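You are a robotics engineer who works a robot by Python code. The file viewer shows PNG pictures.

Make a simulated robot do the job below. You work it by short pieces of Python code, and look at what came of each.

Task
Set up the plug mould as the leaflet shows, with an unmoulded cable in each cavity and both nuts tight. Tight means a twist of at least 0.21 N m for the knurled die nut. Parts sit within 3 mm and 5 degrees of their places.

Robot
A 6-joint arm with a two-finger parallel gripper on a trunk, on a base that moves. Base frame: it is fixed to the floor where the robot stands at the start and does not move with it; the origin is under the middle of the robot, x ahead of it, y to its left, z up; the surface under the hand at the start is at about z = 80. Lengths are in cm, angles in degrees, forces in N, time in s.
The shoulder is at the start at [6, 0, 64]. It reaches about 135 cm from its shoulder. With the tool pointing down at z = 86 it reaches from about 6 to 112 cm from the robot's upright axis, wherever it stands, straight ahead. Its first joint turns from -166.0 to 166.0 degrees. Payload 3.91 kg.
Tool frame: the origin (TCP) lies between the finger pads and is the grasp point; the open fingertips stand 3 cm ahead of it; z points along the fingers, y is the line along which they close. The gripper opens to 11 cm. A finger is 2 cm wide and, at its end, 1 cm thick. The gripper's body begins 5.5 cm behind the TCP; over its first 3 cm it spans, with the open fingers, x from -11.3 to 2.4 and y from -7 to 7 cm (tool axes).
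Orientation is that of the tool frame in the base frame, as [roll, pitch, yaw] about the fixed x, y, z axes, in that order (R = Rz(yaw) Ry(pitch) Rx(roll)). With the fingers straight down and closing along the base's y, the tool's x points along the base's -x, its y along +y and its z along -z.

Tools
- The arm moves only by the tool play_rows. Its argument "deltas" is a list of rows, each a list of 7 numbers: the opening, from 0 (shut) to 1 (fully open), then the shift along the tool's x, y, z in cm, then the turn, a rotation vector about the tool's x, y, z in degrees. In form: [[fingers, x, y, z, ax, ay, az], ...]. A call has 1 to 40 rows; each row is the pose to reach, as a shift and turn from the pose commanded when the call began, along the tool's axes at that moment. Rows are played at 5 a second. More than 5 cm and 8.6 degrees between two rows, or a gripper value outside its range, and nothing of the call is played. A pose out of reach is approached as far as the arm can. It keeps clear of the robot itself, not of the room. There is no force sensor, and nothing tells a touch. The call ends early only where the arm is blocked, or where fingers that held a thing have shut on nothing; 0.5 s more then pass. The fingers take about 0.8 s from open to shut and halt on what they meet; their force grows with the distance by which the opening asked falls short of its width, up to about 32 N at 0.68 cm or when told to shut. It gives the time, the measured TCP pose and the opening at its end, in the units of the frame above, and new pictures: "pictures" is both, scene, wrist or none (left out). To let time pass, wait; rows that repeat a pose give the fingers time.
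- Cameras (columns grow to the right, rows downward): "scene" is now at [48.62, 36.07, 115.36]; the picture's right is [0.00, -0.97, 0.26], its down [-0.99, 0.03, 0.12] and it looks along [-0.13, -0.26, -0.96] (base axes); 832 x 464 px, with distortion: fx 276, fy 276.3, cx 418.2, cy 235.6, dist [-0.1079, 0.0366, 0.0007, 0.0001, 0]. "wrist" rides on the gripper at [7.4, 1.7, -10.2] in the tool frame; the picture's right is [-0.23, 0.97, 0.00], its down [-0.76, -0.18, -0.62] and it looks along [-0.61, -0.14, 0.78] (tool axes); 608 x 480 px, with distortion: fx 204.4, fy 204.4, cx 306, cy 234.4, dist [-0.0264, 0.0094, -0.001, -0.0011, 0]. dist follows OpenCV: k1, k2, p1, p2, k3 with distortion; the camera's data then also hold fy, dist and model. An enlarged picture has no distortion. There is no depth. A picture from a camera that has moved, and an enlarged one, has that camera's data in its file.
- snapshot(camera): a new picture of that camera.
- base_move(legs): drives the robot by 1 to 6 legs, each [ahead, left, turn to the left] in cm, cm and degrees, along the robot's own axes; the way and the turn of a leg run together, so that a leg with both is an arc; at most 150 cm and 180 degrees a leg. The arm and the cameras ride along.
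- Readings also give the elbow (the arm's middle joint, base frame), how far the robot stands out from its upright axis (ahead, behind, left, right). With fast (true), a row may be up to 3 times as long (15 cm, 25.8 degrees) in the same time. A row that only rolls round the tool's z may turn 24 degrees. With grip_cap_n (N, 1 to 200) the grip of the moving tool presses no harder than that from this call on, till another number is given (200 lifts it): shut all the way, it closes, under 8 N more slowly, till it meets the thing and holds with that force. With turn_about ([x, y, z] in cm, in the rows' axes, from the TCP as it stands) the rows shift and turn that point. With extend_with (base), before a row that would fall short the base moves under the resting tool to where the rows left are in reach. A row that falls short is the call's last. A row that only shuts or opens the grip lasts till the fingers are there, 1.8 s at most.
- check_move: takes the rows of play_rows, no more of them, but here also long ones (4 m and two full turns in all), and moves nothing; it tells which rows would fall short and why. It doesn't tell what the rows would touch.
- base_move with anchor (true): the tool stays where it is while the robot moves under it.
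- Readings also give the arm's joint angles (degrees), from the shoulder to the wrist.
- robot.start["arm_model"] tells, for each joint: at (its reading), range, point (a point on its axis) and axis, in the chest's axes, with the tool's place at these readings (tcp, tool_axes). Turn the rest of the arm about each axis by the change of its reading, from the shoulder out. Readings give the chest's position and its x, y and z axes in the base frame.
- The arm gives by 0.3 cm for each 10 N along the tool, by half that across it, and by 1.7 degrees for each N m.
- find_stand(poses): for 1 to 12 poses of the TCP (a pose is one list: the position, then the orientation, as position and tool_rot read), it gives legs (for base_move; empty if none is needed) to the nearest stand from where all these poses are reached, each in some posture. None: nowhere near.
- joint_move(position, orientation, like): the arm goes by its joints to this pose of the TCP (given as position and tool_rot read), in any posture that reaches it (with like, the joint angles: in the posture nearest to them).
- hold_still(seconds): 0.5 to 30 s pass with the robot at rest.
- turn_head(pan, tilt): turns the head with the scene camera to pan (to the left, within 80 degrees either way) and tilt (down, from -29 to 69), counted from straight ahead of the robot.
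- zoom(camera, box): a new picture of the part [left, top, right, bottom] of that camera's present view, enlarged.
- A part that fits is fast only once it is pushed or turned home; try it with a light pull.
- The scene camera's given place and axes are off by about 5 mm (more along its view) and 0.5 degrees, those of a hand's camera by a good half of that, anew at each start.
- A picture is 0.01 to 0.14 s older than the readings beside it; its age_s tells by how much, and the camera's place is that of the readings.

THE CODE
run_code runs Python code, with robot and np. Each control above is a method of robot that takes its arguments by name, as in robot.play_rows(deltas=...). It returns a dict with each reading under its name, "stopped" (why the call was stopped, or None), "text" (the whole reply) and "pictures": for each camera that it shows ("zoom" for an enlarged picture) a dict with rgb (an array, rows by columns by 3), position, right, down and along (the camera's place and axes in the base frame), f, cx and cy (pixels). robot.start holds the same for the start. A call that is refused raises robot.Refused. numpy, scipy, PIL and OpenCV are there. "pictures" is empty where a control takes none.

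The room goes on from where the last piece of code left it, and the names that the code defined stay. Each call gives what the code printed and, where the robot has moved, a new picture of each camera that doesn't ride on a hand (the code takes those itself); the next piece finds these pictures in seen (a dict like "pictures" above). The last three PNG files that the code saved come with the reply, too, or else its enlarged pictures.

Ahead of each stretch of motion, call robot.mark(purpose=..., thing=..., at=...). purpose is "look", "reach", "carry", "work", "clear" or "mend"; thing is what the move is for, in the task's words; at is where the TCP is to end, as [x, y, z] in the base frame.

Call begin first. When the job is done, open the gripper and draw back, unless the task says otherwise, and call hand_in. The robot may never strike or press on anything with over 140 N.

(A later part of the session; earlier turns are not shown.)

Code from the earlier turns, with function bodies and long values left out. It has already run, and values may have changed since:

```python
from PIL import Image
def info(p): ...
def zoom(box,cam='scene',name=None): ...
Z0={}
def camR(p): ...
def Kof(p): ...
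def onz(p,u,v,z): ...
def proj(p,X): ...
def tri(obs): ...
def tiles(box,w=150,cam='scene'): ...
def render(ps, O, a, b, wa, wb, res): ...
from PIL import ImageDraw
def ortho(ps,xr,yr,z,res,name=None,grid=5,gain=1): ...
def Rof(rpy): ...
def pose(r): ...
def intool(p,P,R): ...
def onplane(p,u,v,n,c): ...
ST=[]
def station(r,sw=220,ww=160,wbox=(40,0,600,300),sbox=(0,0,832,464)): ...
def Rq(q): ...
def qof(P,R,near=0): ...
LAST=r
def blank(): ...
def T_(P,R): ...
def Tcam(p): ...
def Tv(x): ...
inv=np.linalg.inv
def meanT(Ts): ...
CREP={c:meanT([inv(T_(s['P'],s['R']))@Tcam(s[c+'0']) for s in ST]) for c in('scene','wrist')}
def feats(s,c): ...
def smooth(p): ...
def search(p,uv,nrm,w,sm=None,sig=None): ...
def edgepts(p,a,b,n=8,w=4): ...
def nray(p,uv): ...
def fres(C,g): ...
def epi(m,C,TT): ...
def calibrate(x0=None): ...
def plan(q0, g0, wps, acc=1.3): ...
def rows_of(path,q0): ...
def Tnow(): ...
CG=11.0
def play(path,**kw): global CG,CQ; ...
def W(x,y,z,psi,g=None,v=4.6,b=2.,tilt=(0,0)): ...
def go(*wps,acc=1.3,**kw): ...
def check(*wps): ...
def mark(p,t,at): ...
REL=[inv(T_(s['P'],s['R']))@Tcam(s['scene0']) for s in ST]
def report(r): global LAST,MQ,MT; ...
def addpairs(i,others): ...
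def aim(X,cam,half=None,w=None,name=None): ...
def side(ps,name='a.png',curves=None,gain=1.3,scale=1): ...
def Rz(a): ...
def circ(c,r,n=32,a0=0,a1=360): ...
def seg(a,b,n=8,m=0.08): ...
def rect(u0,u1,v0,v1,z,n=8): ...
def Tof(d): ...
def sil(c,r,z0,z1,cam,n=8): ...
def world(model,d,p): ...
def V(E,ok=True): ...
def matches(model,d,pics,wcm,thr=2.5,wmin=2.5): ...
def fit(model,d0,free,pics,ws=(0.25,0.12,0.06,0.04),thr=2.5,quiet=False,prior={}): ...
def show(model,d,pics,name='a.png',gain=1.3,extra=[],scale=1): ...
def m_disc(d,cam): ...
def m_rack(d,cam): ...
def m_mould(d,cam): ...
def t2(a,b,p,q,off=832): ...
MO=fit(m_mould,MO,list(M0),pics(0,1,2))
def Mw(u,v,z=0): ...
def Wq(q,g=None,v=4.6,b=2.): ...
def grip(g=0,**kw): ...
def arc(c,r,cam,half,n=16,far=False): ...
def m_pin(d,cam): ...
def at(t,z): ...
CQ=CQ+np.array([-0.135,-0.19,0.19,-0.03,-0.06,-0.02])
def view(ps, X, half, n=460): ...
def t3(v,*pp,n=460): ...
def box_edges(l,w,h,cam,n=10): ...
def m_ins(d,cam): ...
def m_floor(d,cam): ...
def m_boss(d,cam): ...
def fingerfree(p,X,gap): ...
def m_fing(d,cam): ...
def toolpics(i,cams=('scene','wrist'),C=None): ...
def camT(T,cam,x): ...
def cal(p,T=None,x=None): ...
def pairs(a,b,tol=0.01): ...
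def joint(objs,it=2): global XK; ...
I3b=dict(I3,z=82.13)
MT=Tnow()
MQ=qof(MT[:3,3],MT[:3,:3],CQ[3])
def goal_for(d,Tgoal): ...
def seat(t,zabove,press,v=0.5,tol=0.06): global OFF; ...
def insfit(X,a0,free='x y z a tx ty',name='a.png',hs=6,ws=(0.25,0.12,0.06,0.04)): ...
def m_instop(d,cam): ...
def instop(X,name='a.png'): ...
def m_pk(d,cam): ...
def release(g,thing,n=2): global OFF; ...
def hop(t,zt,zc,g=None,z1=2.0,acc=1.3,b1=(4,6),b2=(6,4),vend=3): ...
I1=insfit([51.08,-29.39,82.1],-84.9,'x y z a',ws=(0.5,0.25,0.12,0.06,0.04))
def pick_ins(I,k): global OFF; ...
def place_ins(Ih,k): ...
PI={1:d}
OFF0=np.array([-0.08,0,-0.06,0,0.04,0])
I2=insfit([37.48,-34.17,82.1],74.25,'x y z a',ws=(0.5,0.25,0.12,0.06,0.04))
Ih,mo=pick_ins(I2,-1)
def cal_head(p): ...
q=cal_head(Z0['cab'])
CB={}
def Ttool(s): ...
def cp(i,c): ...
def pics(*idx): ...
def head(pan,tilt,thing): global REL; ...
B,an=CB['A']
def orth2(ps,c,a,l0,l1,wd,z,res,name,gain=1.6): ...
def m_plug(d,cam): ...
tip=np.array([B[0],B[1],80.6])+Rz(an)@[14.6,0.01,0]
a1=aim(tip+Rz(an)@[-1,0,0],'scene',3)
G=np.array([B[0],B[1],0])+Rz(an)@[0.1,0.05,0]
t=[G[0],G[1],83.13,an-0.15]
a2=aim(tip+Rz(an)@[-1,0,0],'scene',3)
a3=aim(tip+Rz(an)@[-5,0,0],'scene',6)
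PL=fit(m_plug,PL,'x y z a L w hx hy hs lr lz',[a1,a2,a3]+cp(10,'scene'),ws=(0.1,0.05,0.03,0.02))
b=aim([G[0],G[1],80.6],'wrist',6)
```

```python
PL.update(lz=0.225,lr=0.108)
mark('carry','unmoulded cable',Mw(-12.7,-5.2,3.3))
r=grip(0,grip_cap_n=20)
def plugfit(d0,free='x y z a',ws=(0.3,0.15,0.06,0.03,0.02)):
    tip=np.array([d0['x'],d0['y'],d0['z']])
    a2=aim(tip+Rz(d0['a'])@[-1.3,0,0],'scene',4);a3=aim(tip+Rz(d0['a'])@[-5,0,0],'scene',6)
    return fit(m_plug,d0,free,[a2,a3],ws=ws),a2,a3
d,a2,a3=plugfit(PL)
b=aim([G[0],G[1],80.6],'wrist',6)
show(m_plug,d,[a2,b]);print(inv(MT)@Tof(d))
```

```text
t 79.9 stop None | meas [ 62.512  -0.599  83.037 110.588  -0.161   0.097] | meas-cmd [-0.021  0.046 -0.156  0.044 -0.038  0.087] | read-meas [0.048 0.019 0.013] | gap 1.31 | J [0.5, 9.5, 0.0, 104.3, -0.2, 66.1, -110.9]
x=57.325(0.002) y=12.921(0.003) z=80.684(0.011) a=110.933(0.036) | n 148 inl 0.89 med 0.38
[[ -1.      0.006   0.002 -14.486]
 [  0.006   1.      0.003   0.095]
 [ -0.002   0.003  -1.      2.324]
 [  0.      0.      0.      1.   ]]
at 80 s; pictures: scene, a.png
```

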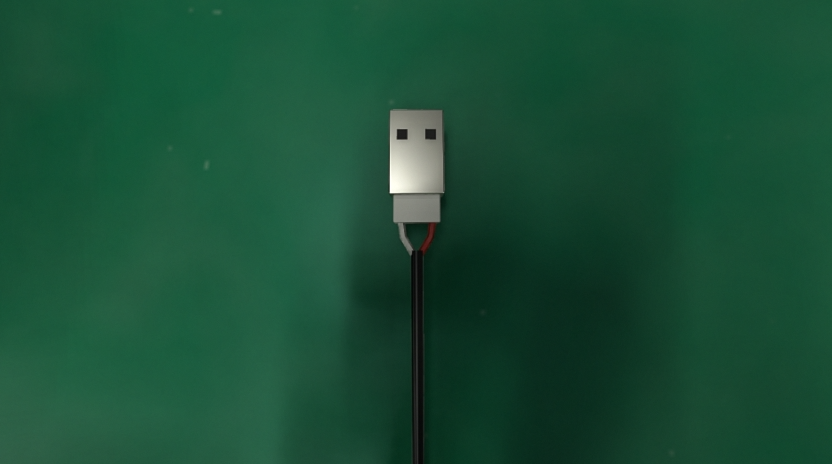

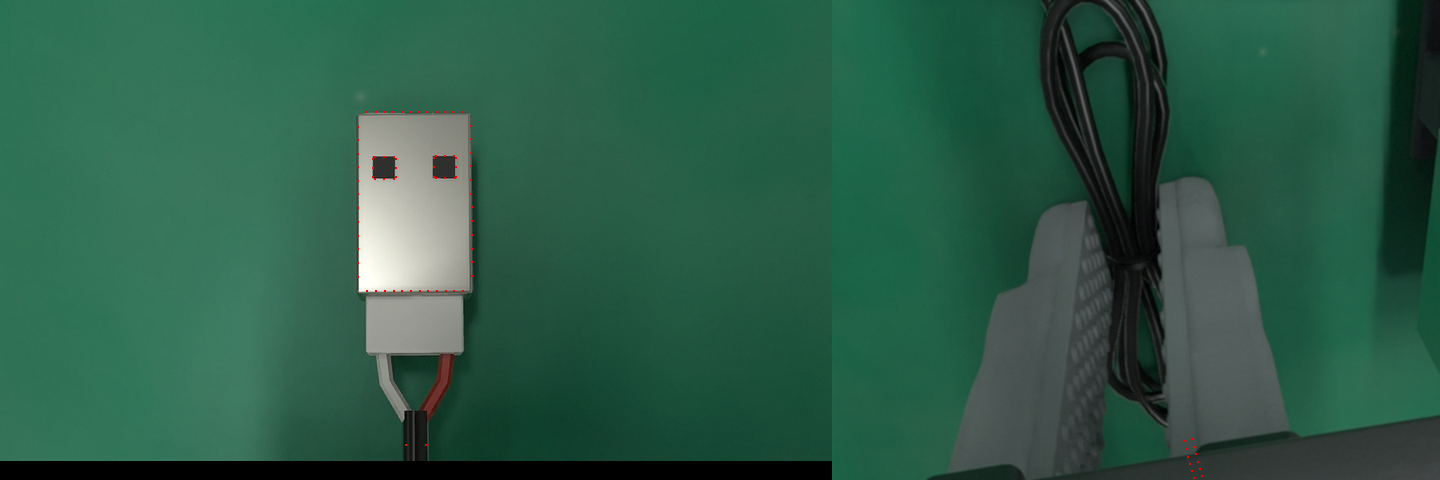

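```python
Tp=inv(MT)@Tof(d)
def m_cav(d,cam):
    E=[rect(-2.8,2.8,-1.6,1.6,0,14),seg([d['e'],-d['sw'],0],[d['e'],d['sw'],0])]
    for s in(1,-1): E+=[seg([0.45,s*d['sw'],0],[d['e'],s*d['sw'],0]),seg([-2,s*d['bw'],0],[0.35,s*d['bw'],0]),seg([-2.8,s*d['nw'],0],[-2,s*d['nw'],0],5)]
    return np.vstack(E)
CV=fit(m_cav,dict(I3b,e=1.85,sw=0.64,bw=0.8,nw=0.21),'x y z a e sw bw nw',pics(7),ws=(0.08,0.04,0.03))
CV=fit(m_cav,dict(I1,e=1.85,sw=0.64,bw=0.8,nw=0.21),'x y z a e sw bw nw',pics(9),ws=(0.08,0.04,0.03))
def m_tray(d,cam): return np.vstack([seg([-4.5,s*d['tw'],d['tz']],[d['tu'],s*d['tw'],d['tz']],20) for s in(1,-1)]+[seg([d['tu'],-d['tw'],d['tz']],[d['tu'],d['tw'],d['tz']],20)])
TR=fit(m_tray,dict(MO,tw=9,tu=-22.7,tz=0),'tw tu tz',pics(0,1,4,5,8),ws=(0.6,0.3,0.1,0.05))
def cav_goal(I,dz=0): return T_(np.array([I['x'],I['y'],84.925+dz])+Rz(I['a'])@[CV['e']-0.08,0,0],Rz(I['a']))
Tg=cav_goal(PI[-1])@inv(Tp);t=qof(Tg[:3,3],Tg[:3,:3],15);print(t)
OFF=OFF0.copy()
check(Wq(at(t,95)),Wq(t))
r=hop(t,t[2]+1.3,95,z1=1,acc=1.0,b1=(8,4),b2=(4,4),vend=2.5)
def held_plug(Tp):
    T=MT@Tp;return {**PL,'x':T[0,3],'y':T[1,3],'z':T[2,3],'a':np.degrees(np.arctan2(T[1,0],T[0,0]))}
def look_plug(k,name='a.png'):
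    global Tp
    d,a2,a3=plugfit(held_plug(Tp));Tp=inv(MT)@Tof(d);print('in hand',Tp[:3,3],np.degrees(np.arctan2(Tp[1,0],-Tp[0,0])))
    I=PI[k];a4=aim([I['x'],I['y'],I['z']],'scene',6.5)
    I=fit(m_instop,{**I,'tx':0,'ty':0},'x y z a',[a2,a4],ws=(0.12,0.05,0.03));PI[k]=I
    e=inv(Tof(I))@Tof(d);print('plug in insert',e[:3,3],d['a']-I['a'])
    b=aim((MT@[0,0,2.5,1])[:3],'wrist',8)
    show(m_plug,d,[a4,b],name,extra=[(m_instop,I)]);return d,I,e[:3,3]
d,I,e=look_plug(-1)
```

```text
x=27.114(0.003) y=59.877(0.001) z=82.112(0.004) a=174.545(0.044) e=1.794(0.008) sw=0.637(0.003) bw=0.795(0.002) nw=0.212(0.004) | n 348 inl 0.89 med 0.67
x=51.067(0.001) y=-29.465(0.003) z=82.103(0.003) a=-84.921(0.053) e=1.847(0.005) sw=0.650(0.002) bw=0.810(0.002) nw=0.226(0.004) | n 407 inl 0.57 med 0.98
tw=8.974(0.002) tu=-22.458(0.004) tz=0.165(0.002) | n 380 inl 0.98 med 0.64
[28.363  5.342 87.278 14.973  0.112  0.15 ]
17 every row is in reach
20 rows
t 84.3 stop None | meas [28.314  5.386 88.565 15.136 -0.094  0.187] | meas-cmd [-0.129  0.045 -0.073  0.163 -0.166  0.037] | read-meas [ 0.086 -0.006 -0.045] | gap 1.31 | J [-9.5, -25.2, 0.0, 131.0, -0.1, 74.3, -5.6]
x=42.227(0.004) y=9.267(0.002) z=86.171(0.010) a=15.357(0.036) | n 152 inl 0.89 med 0.37
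in hand [-14.452   0.115   2.342] 0.22119896328419167
x=40.647(0.002) y=8.732(0.002) z=84.929(0.004) a=15.400(0.055) | n 96 inl 1.00 med 0.16
plug in insert [1.666 0.096 1.242] -0.04306190655854891
at 84 s; pictures: scene, a.png
```

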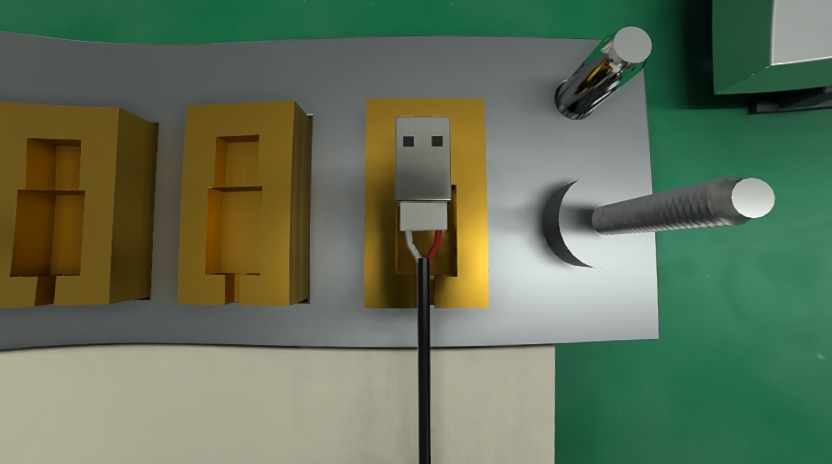

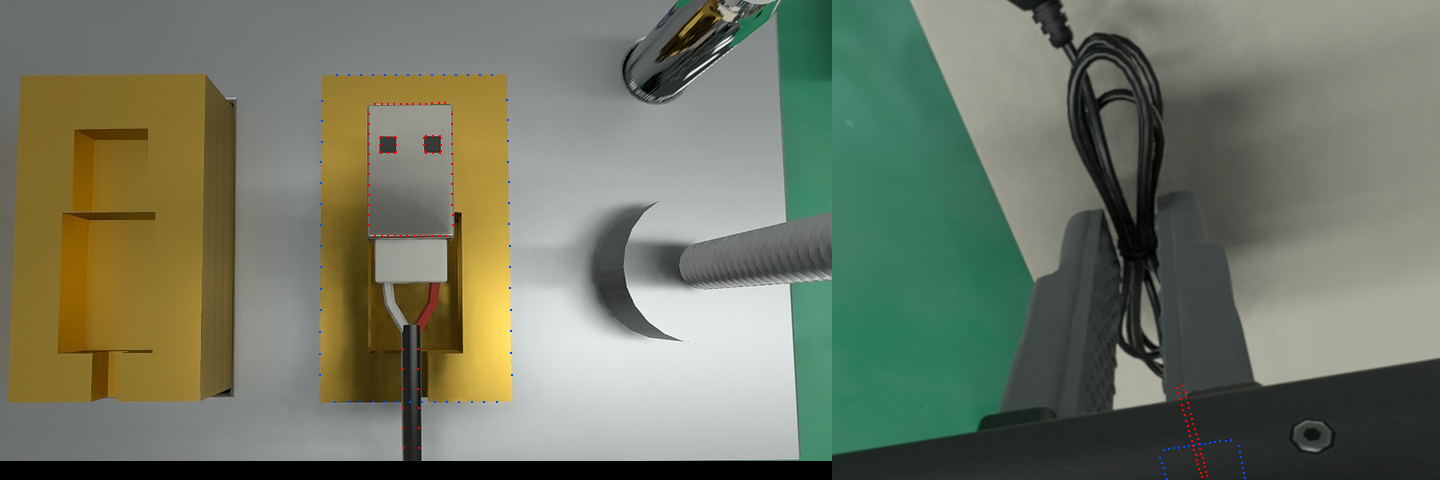

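```python
def nudge(e,I,z,u=1.70,v=0.0,vel=0.4,gain=1):
    # shift the hand so that the plug goes from e to (u,v,z) in the insert's frame
    dl=Rz(I['a'])@(gain*np.array([u-e[0],v-e[1],0]));q=CQ.copy();q[:3]+=dl;dz=z-e[2]
    return go(dict(q=at(q,q[2]+0.25*dz),g=CG,v=vel,b=0.05),dict(q=at(q,q[2]+dz),g=CG,v=vel),acc=0.25)
nudge(e,I,0.55);d,I,e=look_plug(-1)
```

```text
4 rows
t 85.2 stop None | meas [28.409  5.253 87.982 15.157 -0.089  0.121] | meas-cmd [-0.092 -0.006  0.036  0.184 -0.161 -0.03 ] | read-meas [0.011 0.067 0.058] | gap 1.31 | J [-9.3, -25.0, 0.0, 131.5, -0.1, 73.6, -5.8]
x=42.319(0.003) y=9.143(0.002) z=85.614(0.009) a=15.442(0.037) | n 153 inl 0.86 med 0.30
in hand [-14.449   0.12    2.332] 0.2844666825882255
x=40.647(0.002) y=8.728(0.002) z=84.936(0.003) a=15.383(0.054) | n 96 inl 1.00 med 0.12
plug in insert [ 1.722 -0.044  0.678] 0.05897187787446434
at 85 s; pictures: scene, a.png
```

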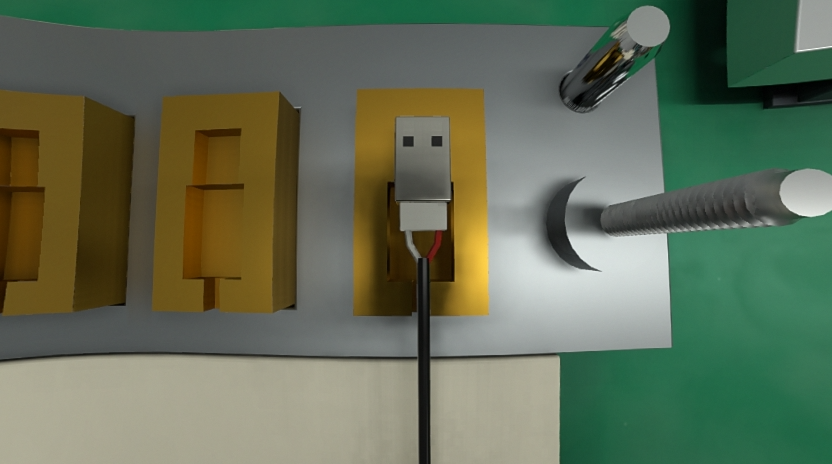

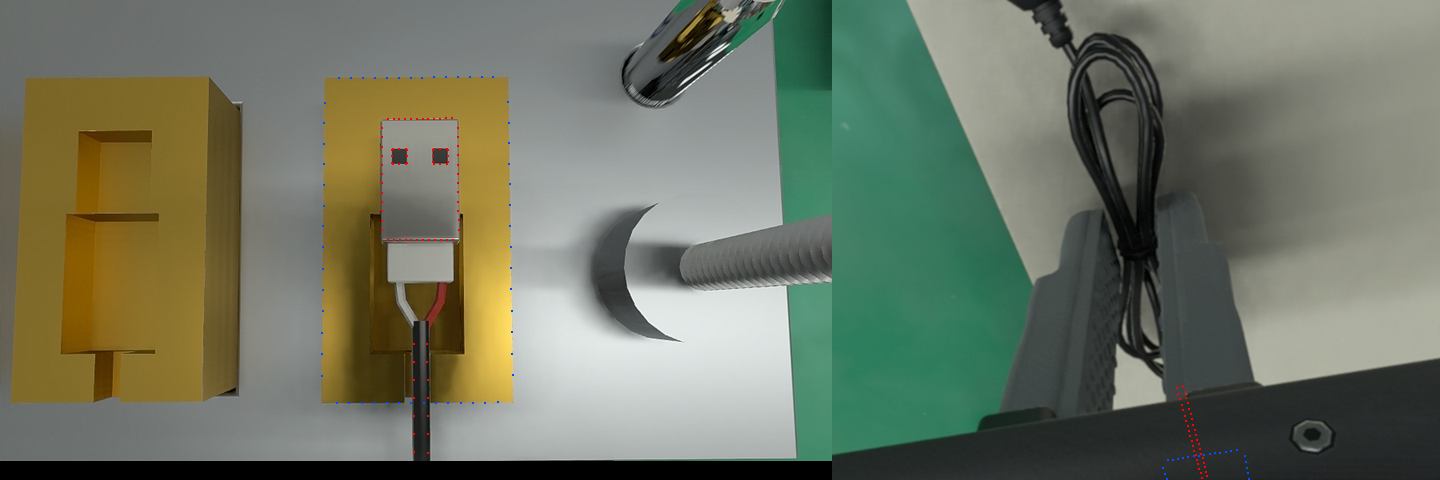

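```python
nudge(e,I,0.22,u=1.72);d,I,e=look_plug(-1)
```

```text
3 rows
t 86.2 stop None | meas [28.427  5.242 87.458 15.167 -0.062  0.159] | meas-cmd [-0.06  -0.058 -0.031  0.194 -0.134  0.008] | read-meas [-0.057 -0.092  0.062] | gap 1.31 | J [-9.2, -24.8, 0.0, 131.9, 0.0, 73.0, -5.9]
x=42.321(0.004) y=9.156(0.002) z=85.141(0.012) a=15.583(0.036) | n 154 inl 0.90 med 0.44
in hand [-14.44    0.143   2.274] 0.41631575824478556
x=40.646(0.002) y=8.726(0.002) z=84.926(0.003) a=15.362(0.053) | n 96 inl 1.00 med 0.11
plug in insert [ 1.729 -0.029  0.215] 0.22174053715951736
at 86 s; pictures: scene, a.png
```

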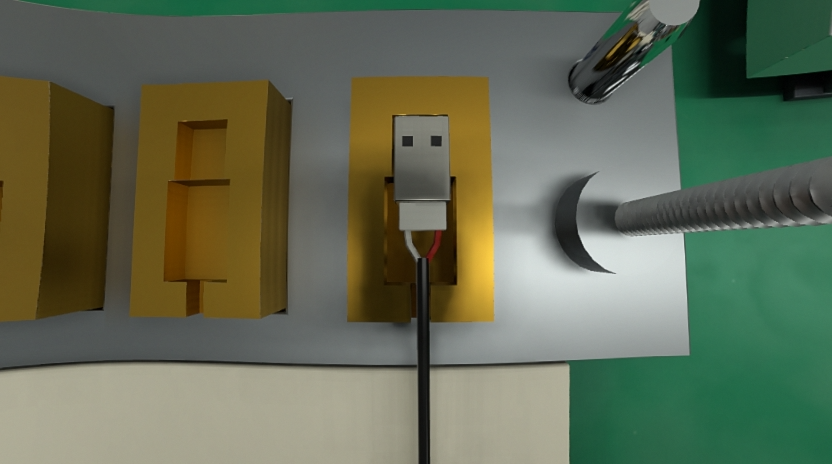

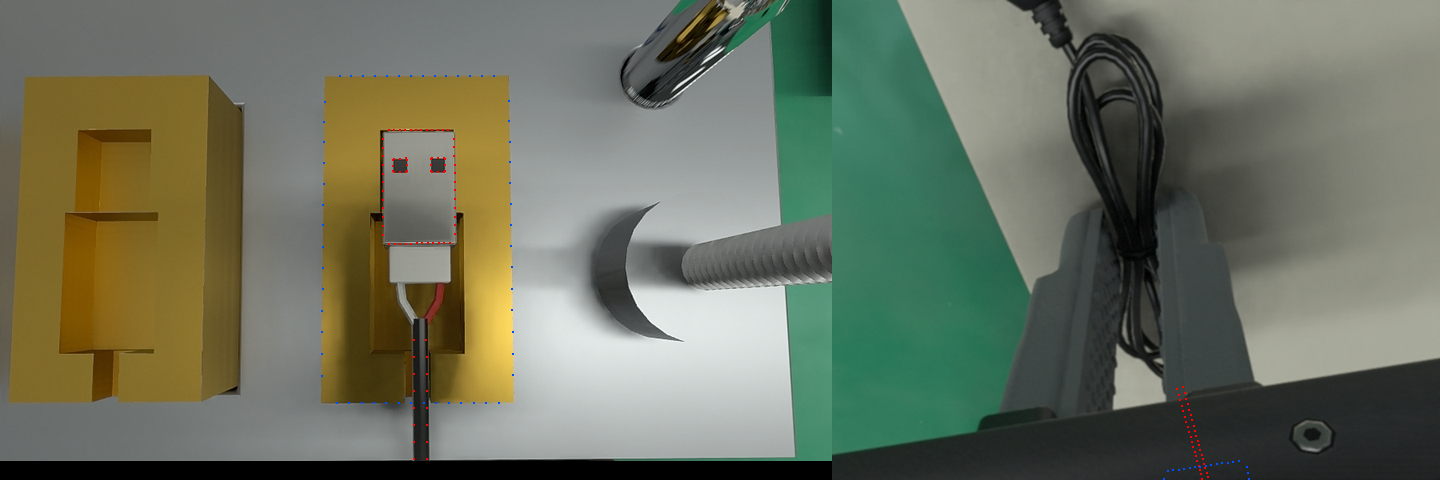

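```python
nudge(e,I,e[2]-0.31,u=1.73);d,I,e=look_plug(-1,'b.png')
assert e[2]<0.1
release(3.0,'unmoulded cable')
d,I,e=look_plug(-1)
```

```text
3 rows
t 87.0 stop None | meas [28.346  5.325 87.183 15.092 -0.088  0.127] | meas-cmd [-0.135 -0.003  0.004  0.119 -0.16  -0.024] | read-meas [-0.046 -0.025  0.007] | gap 1.31 | J [-9.4, -24.8, 0.0, 132.2, -0.1, 72.7, -5.6]
x=42.257(0.004) y=9.208(0.002) z=84.833(0.011) a=15.409(0.039) | n 164 inl 0.90 med 0.55
in hand [-14.448   0.129   2.313] 0.3169125735849467
x=40.647(0.002) y=8.730(0.001) z=84.934(0.003) a=15.442(0.053) | n 98 inl 0.98 med 0.11
plug in insert [ 1.679  0.032 -0.1  ] -0.03289441785104685
t 87.8 stop None | meas [28.313  5.295 87.201 15.098 -0.08   0.172] | meas-cmd [-0.167 -0.034 -0.062  0.125 -0.151  0.022] | read-meas [-0.043 -0.025 -0.001] | gap 2.99 | J [-9.4, -24.9, 0.0, 132.2, -0.1, 72.7, -5.7]
x=42.243(0.003) y=9.204(0.002) z=84.853(0.010) a=15.417(0.040) | n 154 inl 0.90 med 0.40
in hand [-14.475   0.148   2.301] 0.3192323422504947
x=40.640(0.002) y=8.728(0.001) z=84.936(0.003) a=15.434(0.053) | n 98 inl 0.99 med 0.13
plug in insert [ 1.672  0.032 -0.083] -0.017345866551108813
at 88 s; pictures: scene, b.png, a.png
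```

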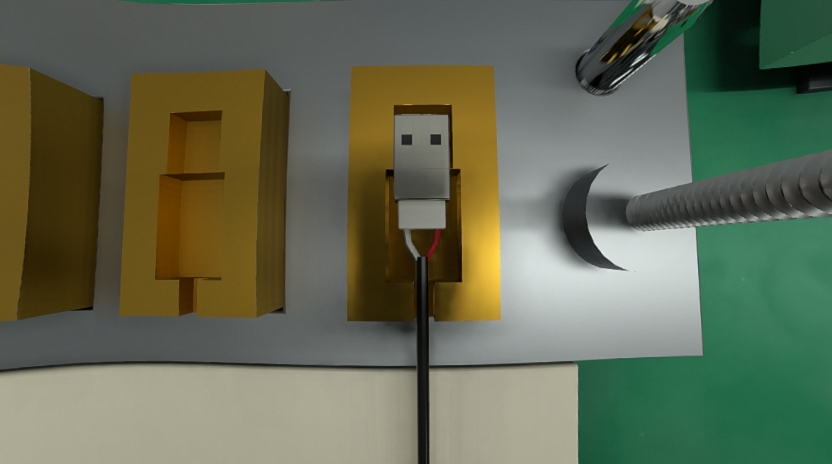

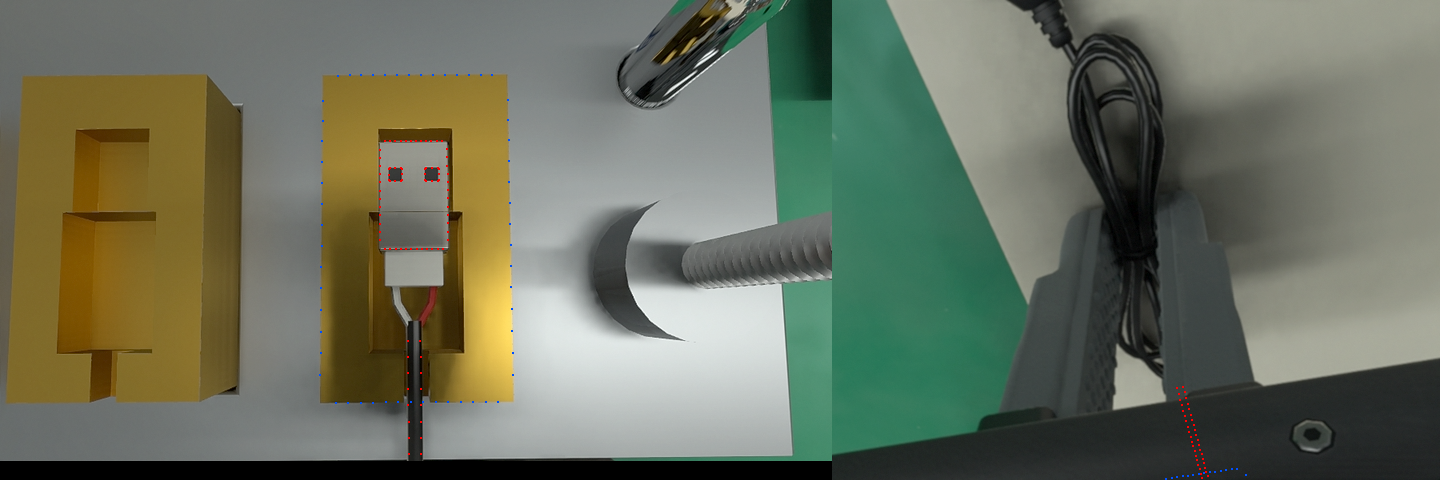

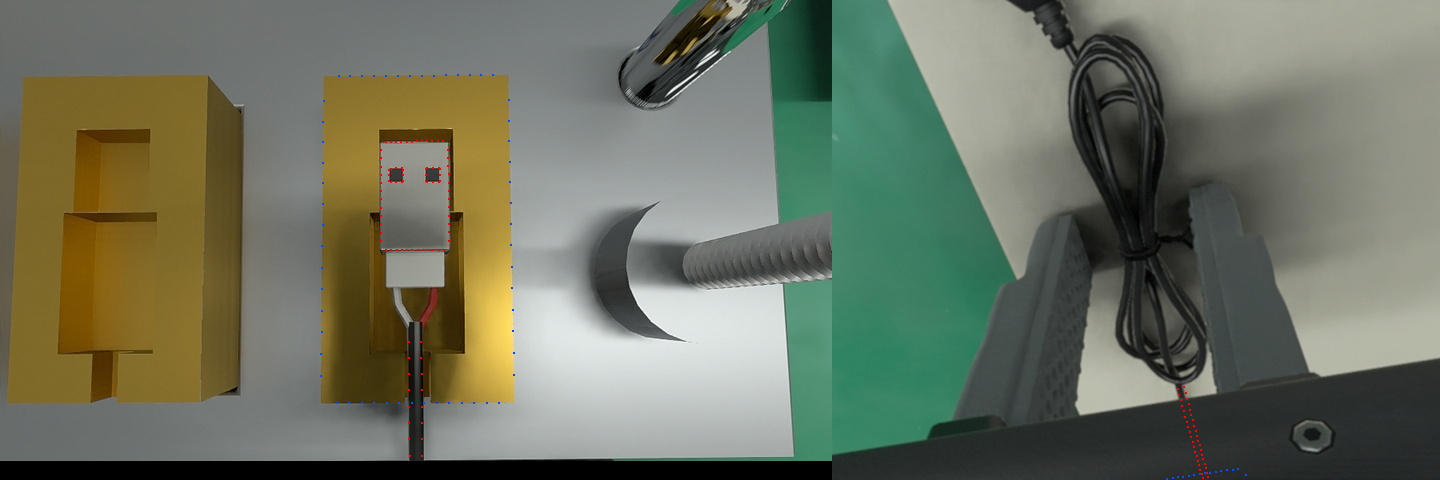

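```python
def hover_cable(B,an):
    t=[B[0],B[1],83.1,an];mark('reach','unmoulded cable',t)
    hop(t,86.0,94,4.0,b1=(4,6),b2=(6,5))
    tip=np.array([B[0],B[1],80.69])+Rz(an)@[14.55,0,0]
    d,a2,a3=plugfit({**PL,'x':tip[0],'y':tip[1],'z':80.69,'a':an},'x y a',ws=(0.4,0.3,0.15,0.06,0.03))
    b=aim([B[0],B[1],80.6],'wrist',8);show(m_plug,d,[a2,b]);return d
d=hover_cable(*CB['B'])
```

```text
17 rows
t 91.8 stop None | meas [ 73.833  -2.294  85.941 103.048  -0.132  -0.027] | meas-cmd [ 0.04  -0.117 -0.119  0.109 -0.092 -0.027] | read-meas [-0.073  0.024  0.069] | gap 4.1 | J [1.6, 19.1, 0.0, 87.9, -0.1, 72.7, -104.6]
x=70.434(0.002) y=12.111(0.002) a=102.917(0.043) | n 129 inl 0.93 med 0.57
at 92 s; pictures: scene, a.png
```

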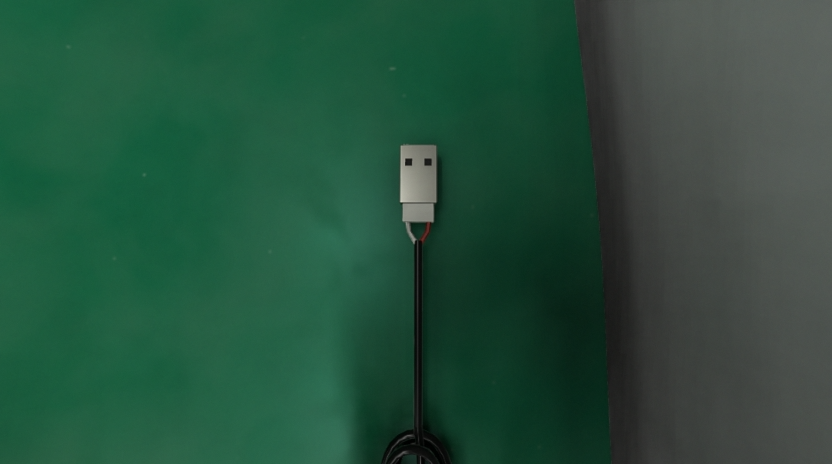

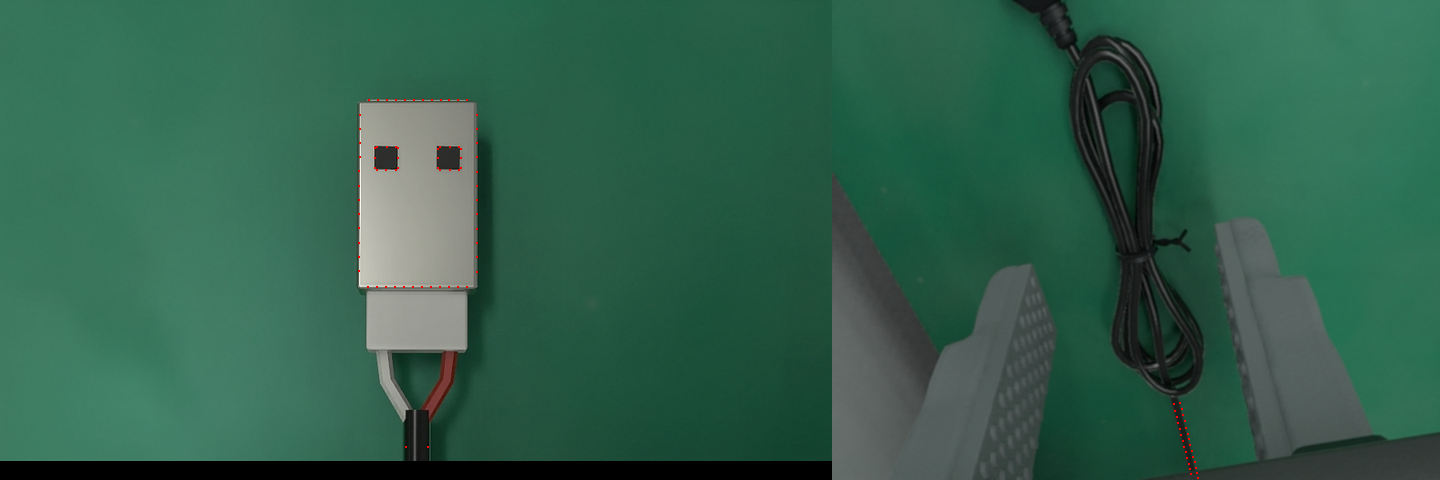

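```python
def pick_cable(d,k):
    global OFF,Tp
    OFF=0.6*(MQ-CQ)+0.4*OFF0
    G=np.array([d['x'],d['y'],0])+Rz(d['a'])@[-14.45,0,0];t=[G[0],G[1],83.11,d['a']-0.1]
    go(Wq(at(t,t[2]+1.8),v=1.5,b=0.5),Wq(t,3.2,v=1.2))
    d1,a2,a3=plugfit(d,'x y a');assert np.hypot(d1['x']-d['x'],d1['y']-d['y'])<0.2
    mark('carry','unmoulded cable',Mw(-12.7,5.2*k,3.3));r=grip(0);assert 1.1<r['finger_gap']<1.5
    d1,a2,a3=plugfit(d1);Tp=inv(MT)@Tof(d1);print(Tp[:3,3]);assert abs(Tp[2,3]-2.35)<0.3
    Tg=cav_goal(PI[k])@inv(Tp);t=qof(Tg[:3,3],Tg[:3,:3],15);print(t);OFF=OFF0.copy()
    hop(t,t[2]+0.95,95,z1=1,acc=1.0,b1=(8,4),b2=(4,4),vend=2.5)
    return look_plug(k)
d,I,e=pick_cable(d,0)
```

```text
4 rows
t 93.3 stop None | meas [ 73.704  -2.027  82.995 102.525  -0.125   0.069] | meas-cmd [ 0.033 -0.124 -0.21  -0.227 -0.165  0.053] | read-meas [ 0.066 -0.003  0.075] | gap 3.11 | J [1.4, 19.7, 0.0, 90.2, -0.1, 69.9, -103.9]
x=70.438(0.003) y=12.113(0.002) a=102.936(0.052) | n 147 inl 0.98 med 0.83
t 94.4 stop None | meas [ 73.667  -2.055  82.995 102.525  -0.097   0.182] | meas-cmd [-0.005 -0.152 -0.211 -0.227 -0.136  0.166] | read-meas [ 0.063 -0.005  0.075] | gap 1.26 | J [1.5, 19.7, 0.0, 90.2, -0.1, 70.0, -103.9]
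x=70.233(0.003) y=12.071(0.004) z=80.744(0.011) a=103.539(0.051) | n 139 inl 0.89 med 0.36
[-14.537   0.281   2.237]
[26.953 10.315 87.175 14.491  0.179  0.103]
19 rows
t 98.5 stop None | meas [26.908 10.396 88.128 14.599 -0.012  0.017] | meas-cmd [-0.125  0.08  -0.058  0.108 -0.151 -0.086] | read-meas [ 0.052  0.034 -0.108] | gap 1.26 | J [-18.6, -25.3, 0.0, 131.5, 0.0, 73.8, 4.0]
x=40.886(0.004) y=14.341(0.003) z=85.835(0.011) a=15.607(0.040) | n 160 inl 0.84 med 0.53
in hand [-14.523   0.295   2.288] 1.0089129071573384
x=39.281(0.002) y=13.759(0.002) z=84.931(0.004) a=15.592(0.054) | n 97 inl 0.99 med 0.11
plug in insert [1.702 0.129 0.904] 0.015306589629632938
at 99 s; pictures: scene, a.png
```

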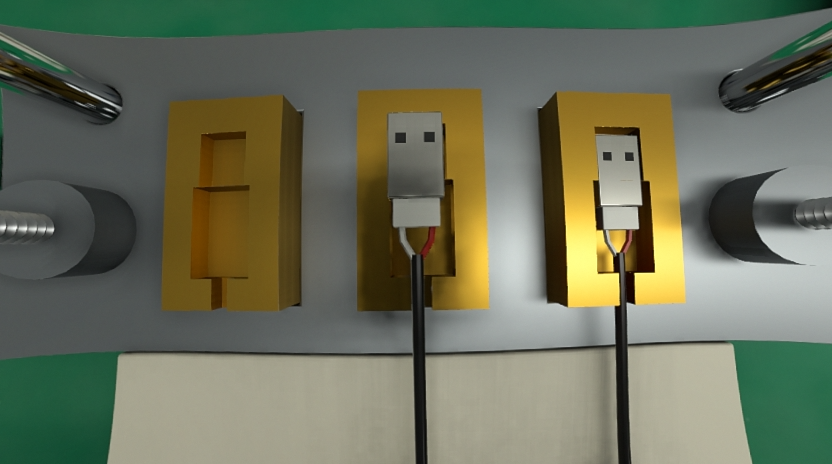

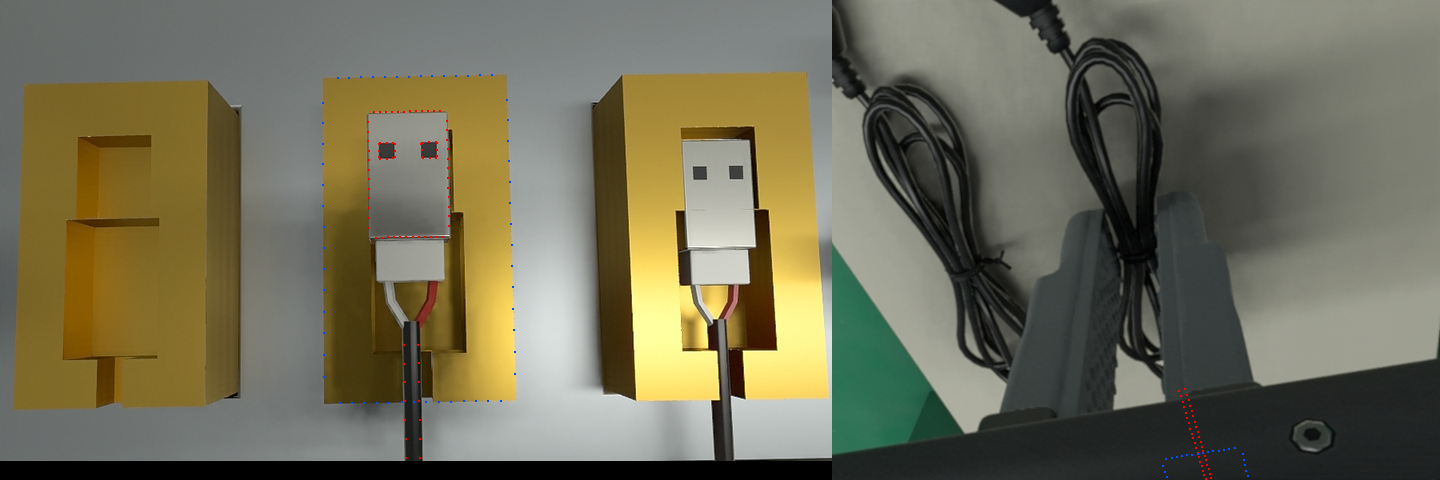

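```python
nudge(e,I,0.53,u=1.74,gain=0.85);d,I,e=look_plug(0,'b.png')
if abs(e[1])<0.06 and e[0]<1.82:
    nudge(e,I,0.2,u=1.75,gain=0.85);d,I,e=look_plug(0)
```

```text
3 rows
t 99.6 stop None | meas [26.907 10.214 87.75  14.611 -0.002  0.03 ] | meas-cmd [-0.186 -0.005 -0.061  0.12  -0.141 -0.073] | read-meas [ 0.003  0.016 -0.01 ] | gap 1.26 | J [-18.3, -25.3, 0.0, 131.9, 0.0, 73.3, 3.7]
x=40.884(0.004) y=14.170(0.002) z=85.449(0.010) a=15.660(0.038) | n 154 inl 0.86 med 0.38
in hand [-14.524   0.303   2.293] 1.0490462041709887
x=39.296(0.002) y=13.761(0.002) z=84.935(0.003) a=15.569(0.054) | n 96 inl 1.00 med 0.14
plug in insert [ 1.64  -0.032  0.514] 0.09081692859814794
3 rows
t 100.4 stop None | meas [27.096 10.206 87.523 14.611  0.029 -0.097] | meas-cmd [-0.08  -0.064  0.026  0.121 -0.11  -0.2  ] | read-meas [-0.026 -0.066  0.007] | gap 1.26 | J [-18.2, -25.1, 0.0, 132.0, 0.0, 72.9, 3.6]
x=41.063(0.004) y=14.186(0.002) z=85.318(0.011) a=15.815(0.039) | n 152 inl 0.86 med 0.44
in hand [-14.516   0.328   2.231] 1.2034365645130627
x=39.285(0.002) y=13.761(0.002) z=84.934(0.003) a=15.572(0.054) | n 97 inl 0.99 med 0.12
plug in insert [ 1.828 -0.068  0.385] 0.2428042980880356
at 100 s; pictures: scene, b.png, a.png
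```

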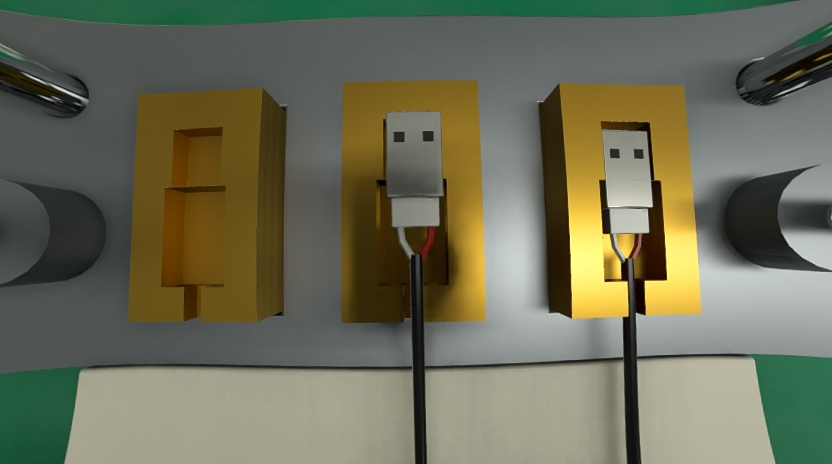

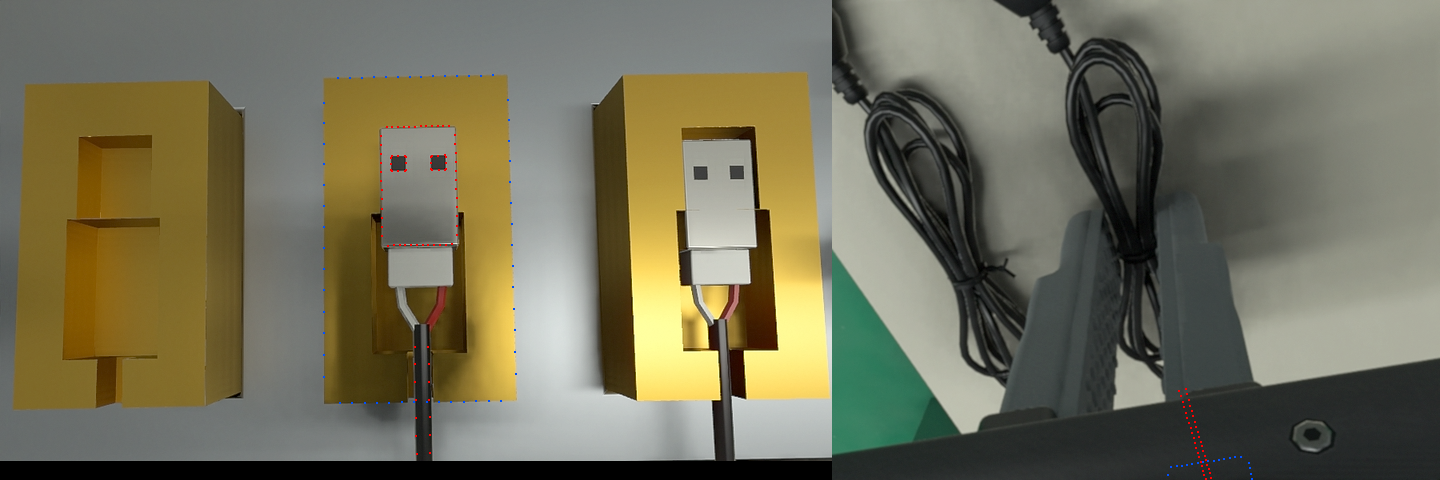

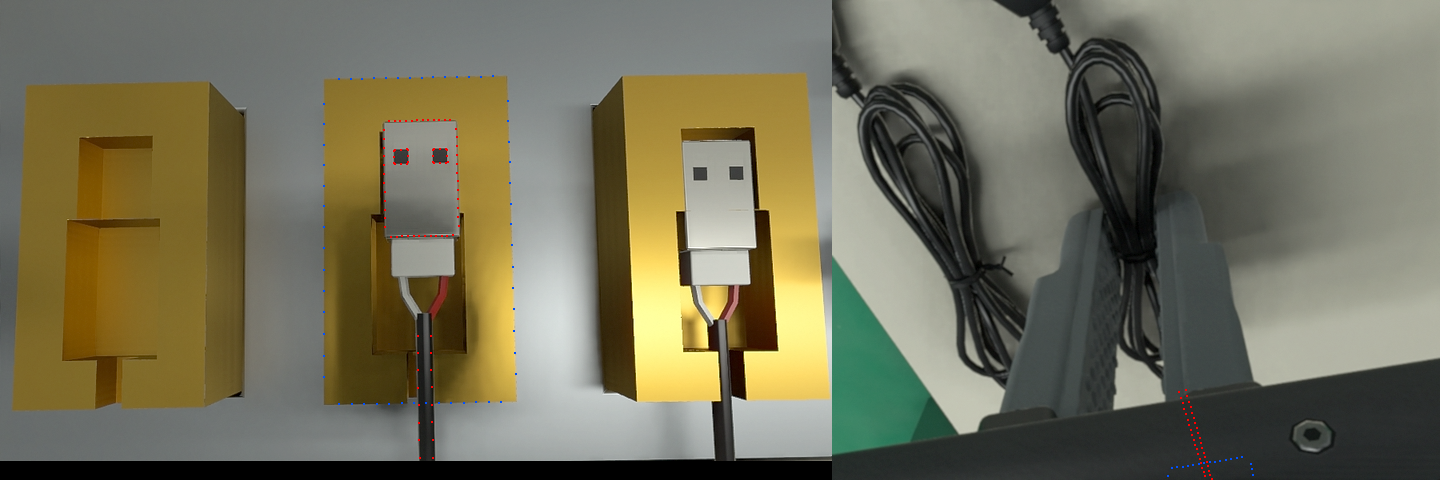

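```python
nudge(e,I,e[2]-0.05,u=1.76,gain=1.0);d,I,e=look_plug(0)
```

```text
2 rows
t 101.1 stop None | meas [27.055 10.31  87.451 14.546 -0.099  0.322] | meas-cmd [-0.038 -0.007  0.004  0.055 -0.238  0.218] | read-meas [0.005 0.03  0.099] | gap 1.26 | J [-18.4, -24.9, 0.0, 132.0, 0.0, 73.2, 3.9]
x=41.016(0.004) y=14.267(0.003) z=85.177(0.012) a=15.695(0.041) | n 154 inl 0.86 med 0.59
in hand [-14.52    0.324   2.189] 1.1488519402825474
x=39.288(0.002) y=13.750(0.002) z=84.919(0.003) a=15.577(0.054) | n 96 inl 1.00 med 0.13
plug in insert [1.804 0.034 0.258] 0.1176827334611481
at 101 s; pictures: scene, a.png
```

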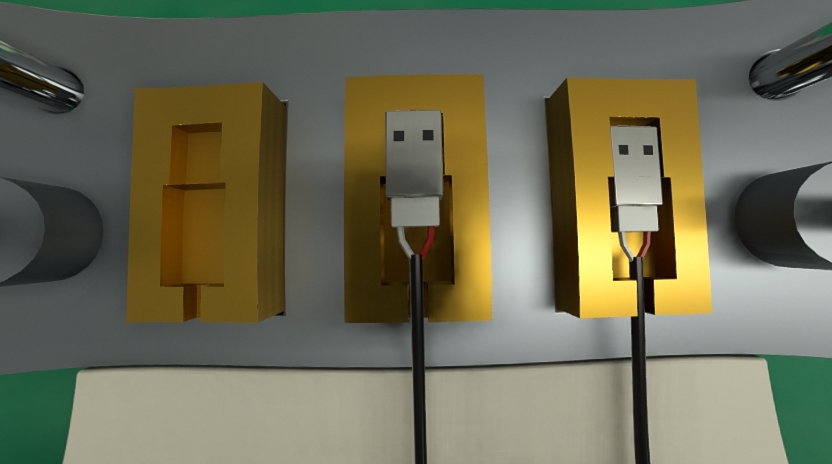

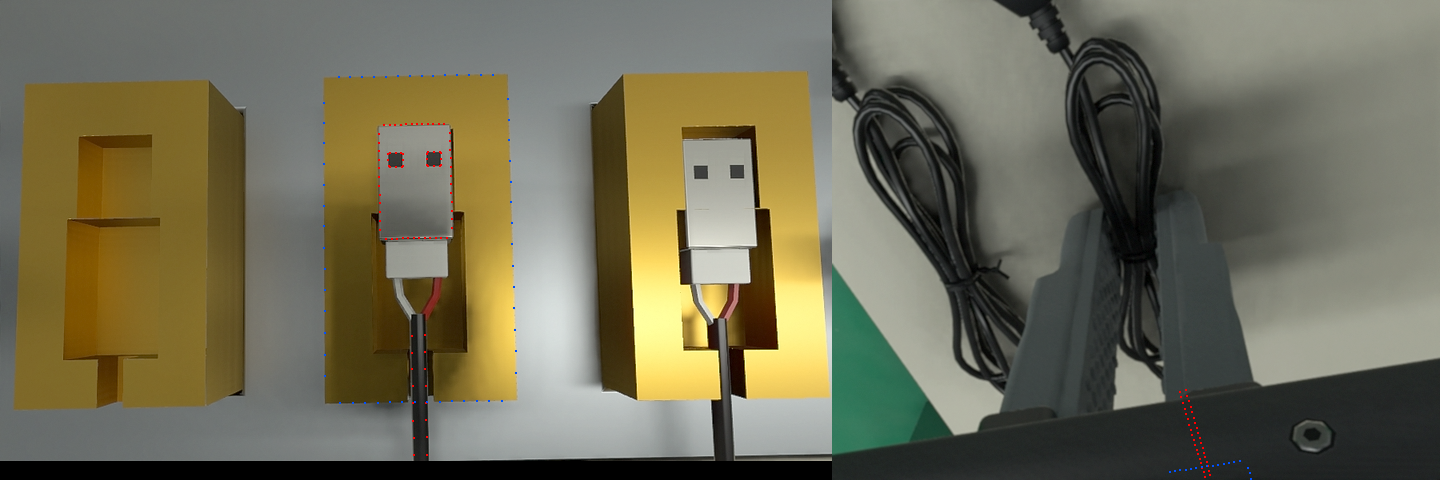

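```python
nudge(e,I,e[2]-0.33,u=1.77,gain=0.7);d,I,e=look_plug(0,'b.png')
assert e[2]<0.1
release(3.0,'unmoulded cable')
d,I,e=look_plug(0,'b.png')
assert e[2]<0.02
d3=fit(m_plug,{**PL,'x':17.62,'y':37.7,'a':-75.6},'x y a',cp(1,'scene')+cp(0,'scene'),ws=(0.3,0.15,0.08,0.05))
B=np.array([d3['x'],d3['y'],0])+Rz(d3['a'])@[-14.55,0,0];print(B)
check(Wq([B[0],B[1],94,d3['a']]),Wq([B[0],B[1],83.1,d3['a']]))
```

```text
3 rows
t 102.1 stop None | meas [27.017 10.305 87.151 14.522 -0.091  0.425] | meas-cmd [-0.059  0.017  0.034  0.032 -0.23   0.322] | read-meas [ 0.013  0.055 -0.001] | gap 1.26 | J [-18.4, -24.8, 0.0, 132.3, 0.0, 72.9, 3.9]
x=40.976(0.004) y=14.269(0.003) z=84.842(0.011) a=15.740(0.039) | n 154 inl 0.88 med 0.53
in hand [-14.524   0.336   2.199] 1.2171611489285514
x=39.293(0.002) y=13.763(0.002) z=84.928(0.003) a=15.588(0.054) | n 97 inl 0.99 med 0.14
plug in insert [ 1.757  0.035 -0.086] 0.15184895201734605
t 102.6 stop None | meas [26.982 10.263 87.152 14.539  0.066  0.06 ] | meas-cmd [-0.095 -0.026 -0.079  0.048 -0.073 -0.044] | read-meas [ 0.008  0.047 -0.012] | gap 2.96 | J [-18.3, -25.0, 0.0, 132.4, 0.1, 72.6, 3.7]
x=40.995(0.004) y=14.271(0.003) z=84.856(0.013) a=15.769(0.039) | n 161 inl 0.84 med 0.55
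in hand [-14.572   0.36    2.286] 1.2301112787891073
x=39.288(0.002) y=13.761(0.002) z=84.937(0.003) a=15.576(0.054) | n 96 inl 1.00 med 0.15
plug in insert [ 1.781  0.033 -0.081] 0.19339355178168205
x=17.667(0.005) y=37.723(0.003) a=-75.397(0.049) | n 255 inl 0.91 med 0.72
[13.999 51.803  0.   ]
17 every row is in reach
at 103 s; pictures: scene, b.png
```

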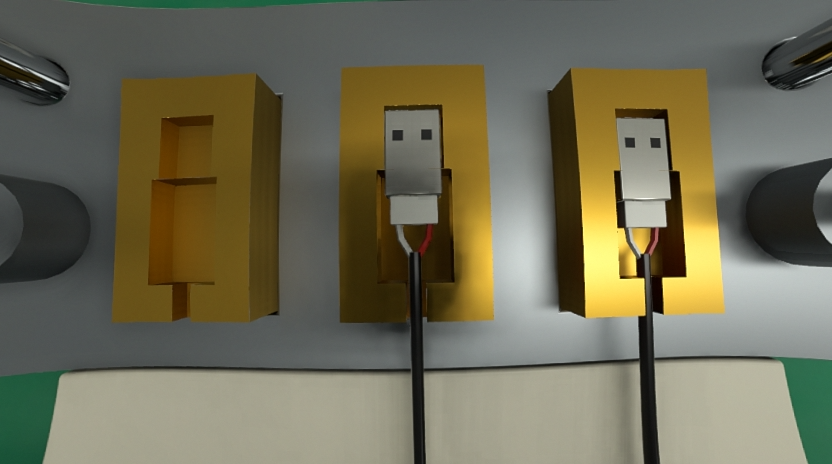

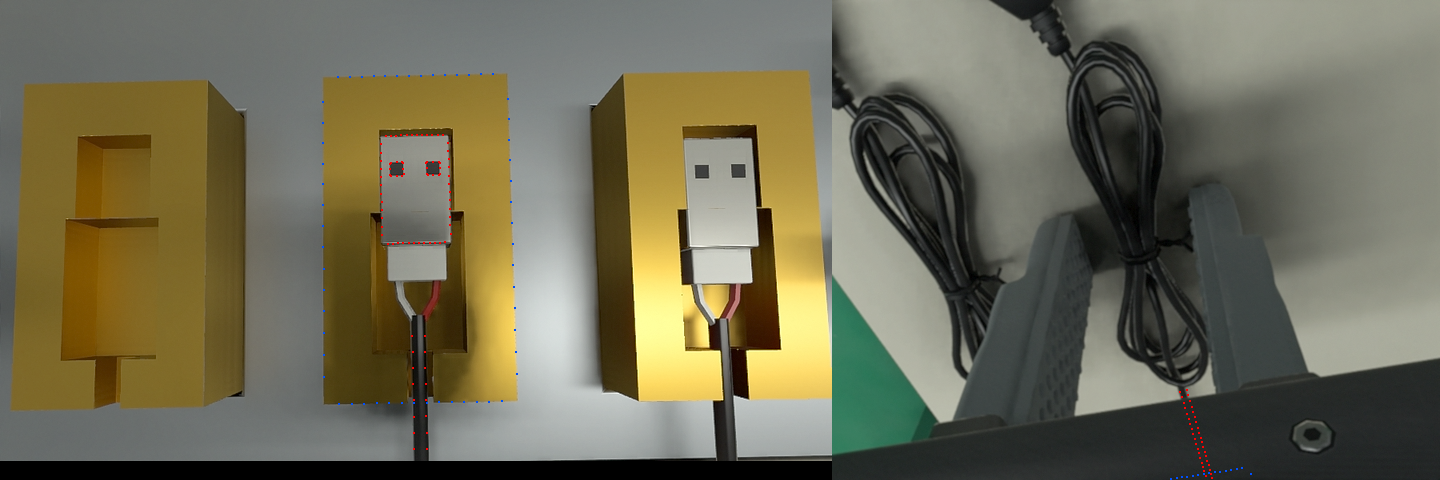

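```python
d=hover_cable(B,d3['a'])
import shutil;shutil.copy('a.png','b.png')
assert np.hypot(d['x']-d3['x'],d['y']-d3['y'])<0.2 and abs(d['a']-d3['a'])<0.6
_,a2,a3=plugfit(d,'x y a',ws=(0.03,));M=matches(m_plug,d,[a2,a3],0.03);print(sum(len(m[1]) for m in M));assert sum(len(m[1]) for m in M)>100
d,I,e=pick_cable(d,1)
```

```text
17 rows
t 107.0 stop None | meas [ 14.008  51.903  85.957 -75.312  -0.206  -0.134] | meas-cmd [-0.071  0.1   -0.103  0.086 -0.166 -0.134] | read-meas [ 0.012 -0.043 -0.107] | gap 3.86 | J [-70.9, -2.1, 0.0, 114.7, -0.3, 67.4, 146.3]
x=17.681(0.004) y=37.655(0.003) a=-75.487(0.046) | n 129 inl 0.70 med 1.03
x=17.679(0.004) y=37.655(0.002) a=-75.469(0.051) | n 129 inl 0.89 med 0.87
126
4 rows
t 108.3 stop None | meas [ 14.122  51.626  83.099 -75.808   0.222   0.053] | meas-cmd [-0.012  0.042 -0.096 -0.169  0.138 -0.028] | read-meas [ 0.008 -0.076  0.011] | gap 3.39 | J [-70.6, -1.4, 0.0, 117.2, 0.1, 64.0, 146.4]
x=17.684(0.003) y=37.650(0.002) a=-75.449(0.069) | n 137 inl 0.82 med 0.95
t 109.7 stop None | meas [ 14.11   51.692  83.068 -75.818   0.006   0.262] | meas-cmd [-0.024  0.108 -0.128 -0.18  -0.078  0.181] | read-meas [-0.    -0.092  0.052] | gap 1.3 | J [-70.5, -1.3, 0.0, 117.0, 0.2, 64.2, 146.3]
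x=17.696(0.002) y=37.661(0.004) z=80.686(0.010) a=-75.524(0.047) | n 134 inl 0.93 med 0.50
[-14.485   0.049   2.364]
[25.6   15.364 87.307 15.421 -0.262  0.001]
19 rows
t 114.5 stop None | meas [25.585 15.364 88.331 15.102 -0.379  0.144] | meas-cmd [-0.095  0.     0.014 -0.318 -0.077  0.143] | read-meas [ 0.015  0.006 -0.031] | gap 1.3 | J [-27.6, -24.4, 0.0, 130.8, -0.3, 73.9, 12.6]
x=39.518(0.003) y=19.214(0.002) z=85.998(0.010) a=15.298(0.040) | n 146 inl 0.86 med 0.34
in hand [-14.465   0.1     2.273] 0.19500333222241772
x=37.873(0.002) y=18.773(0.002) z=84.925(0.004) a=15.786(0.055) | n 96 inl 1.00 med 0.13
plug in insert [ 1.703 -0.024  1.073] -0.48850480996382295
at 114 s; pictures: scene, b.png, a.png
```

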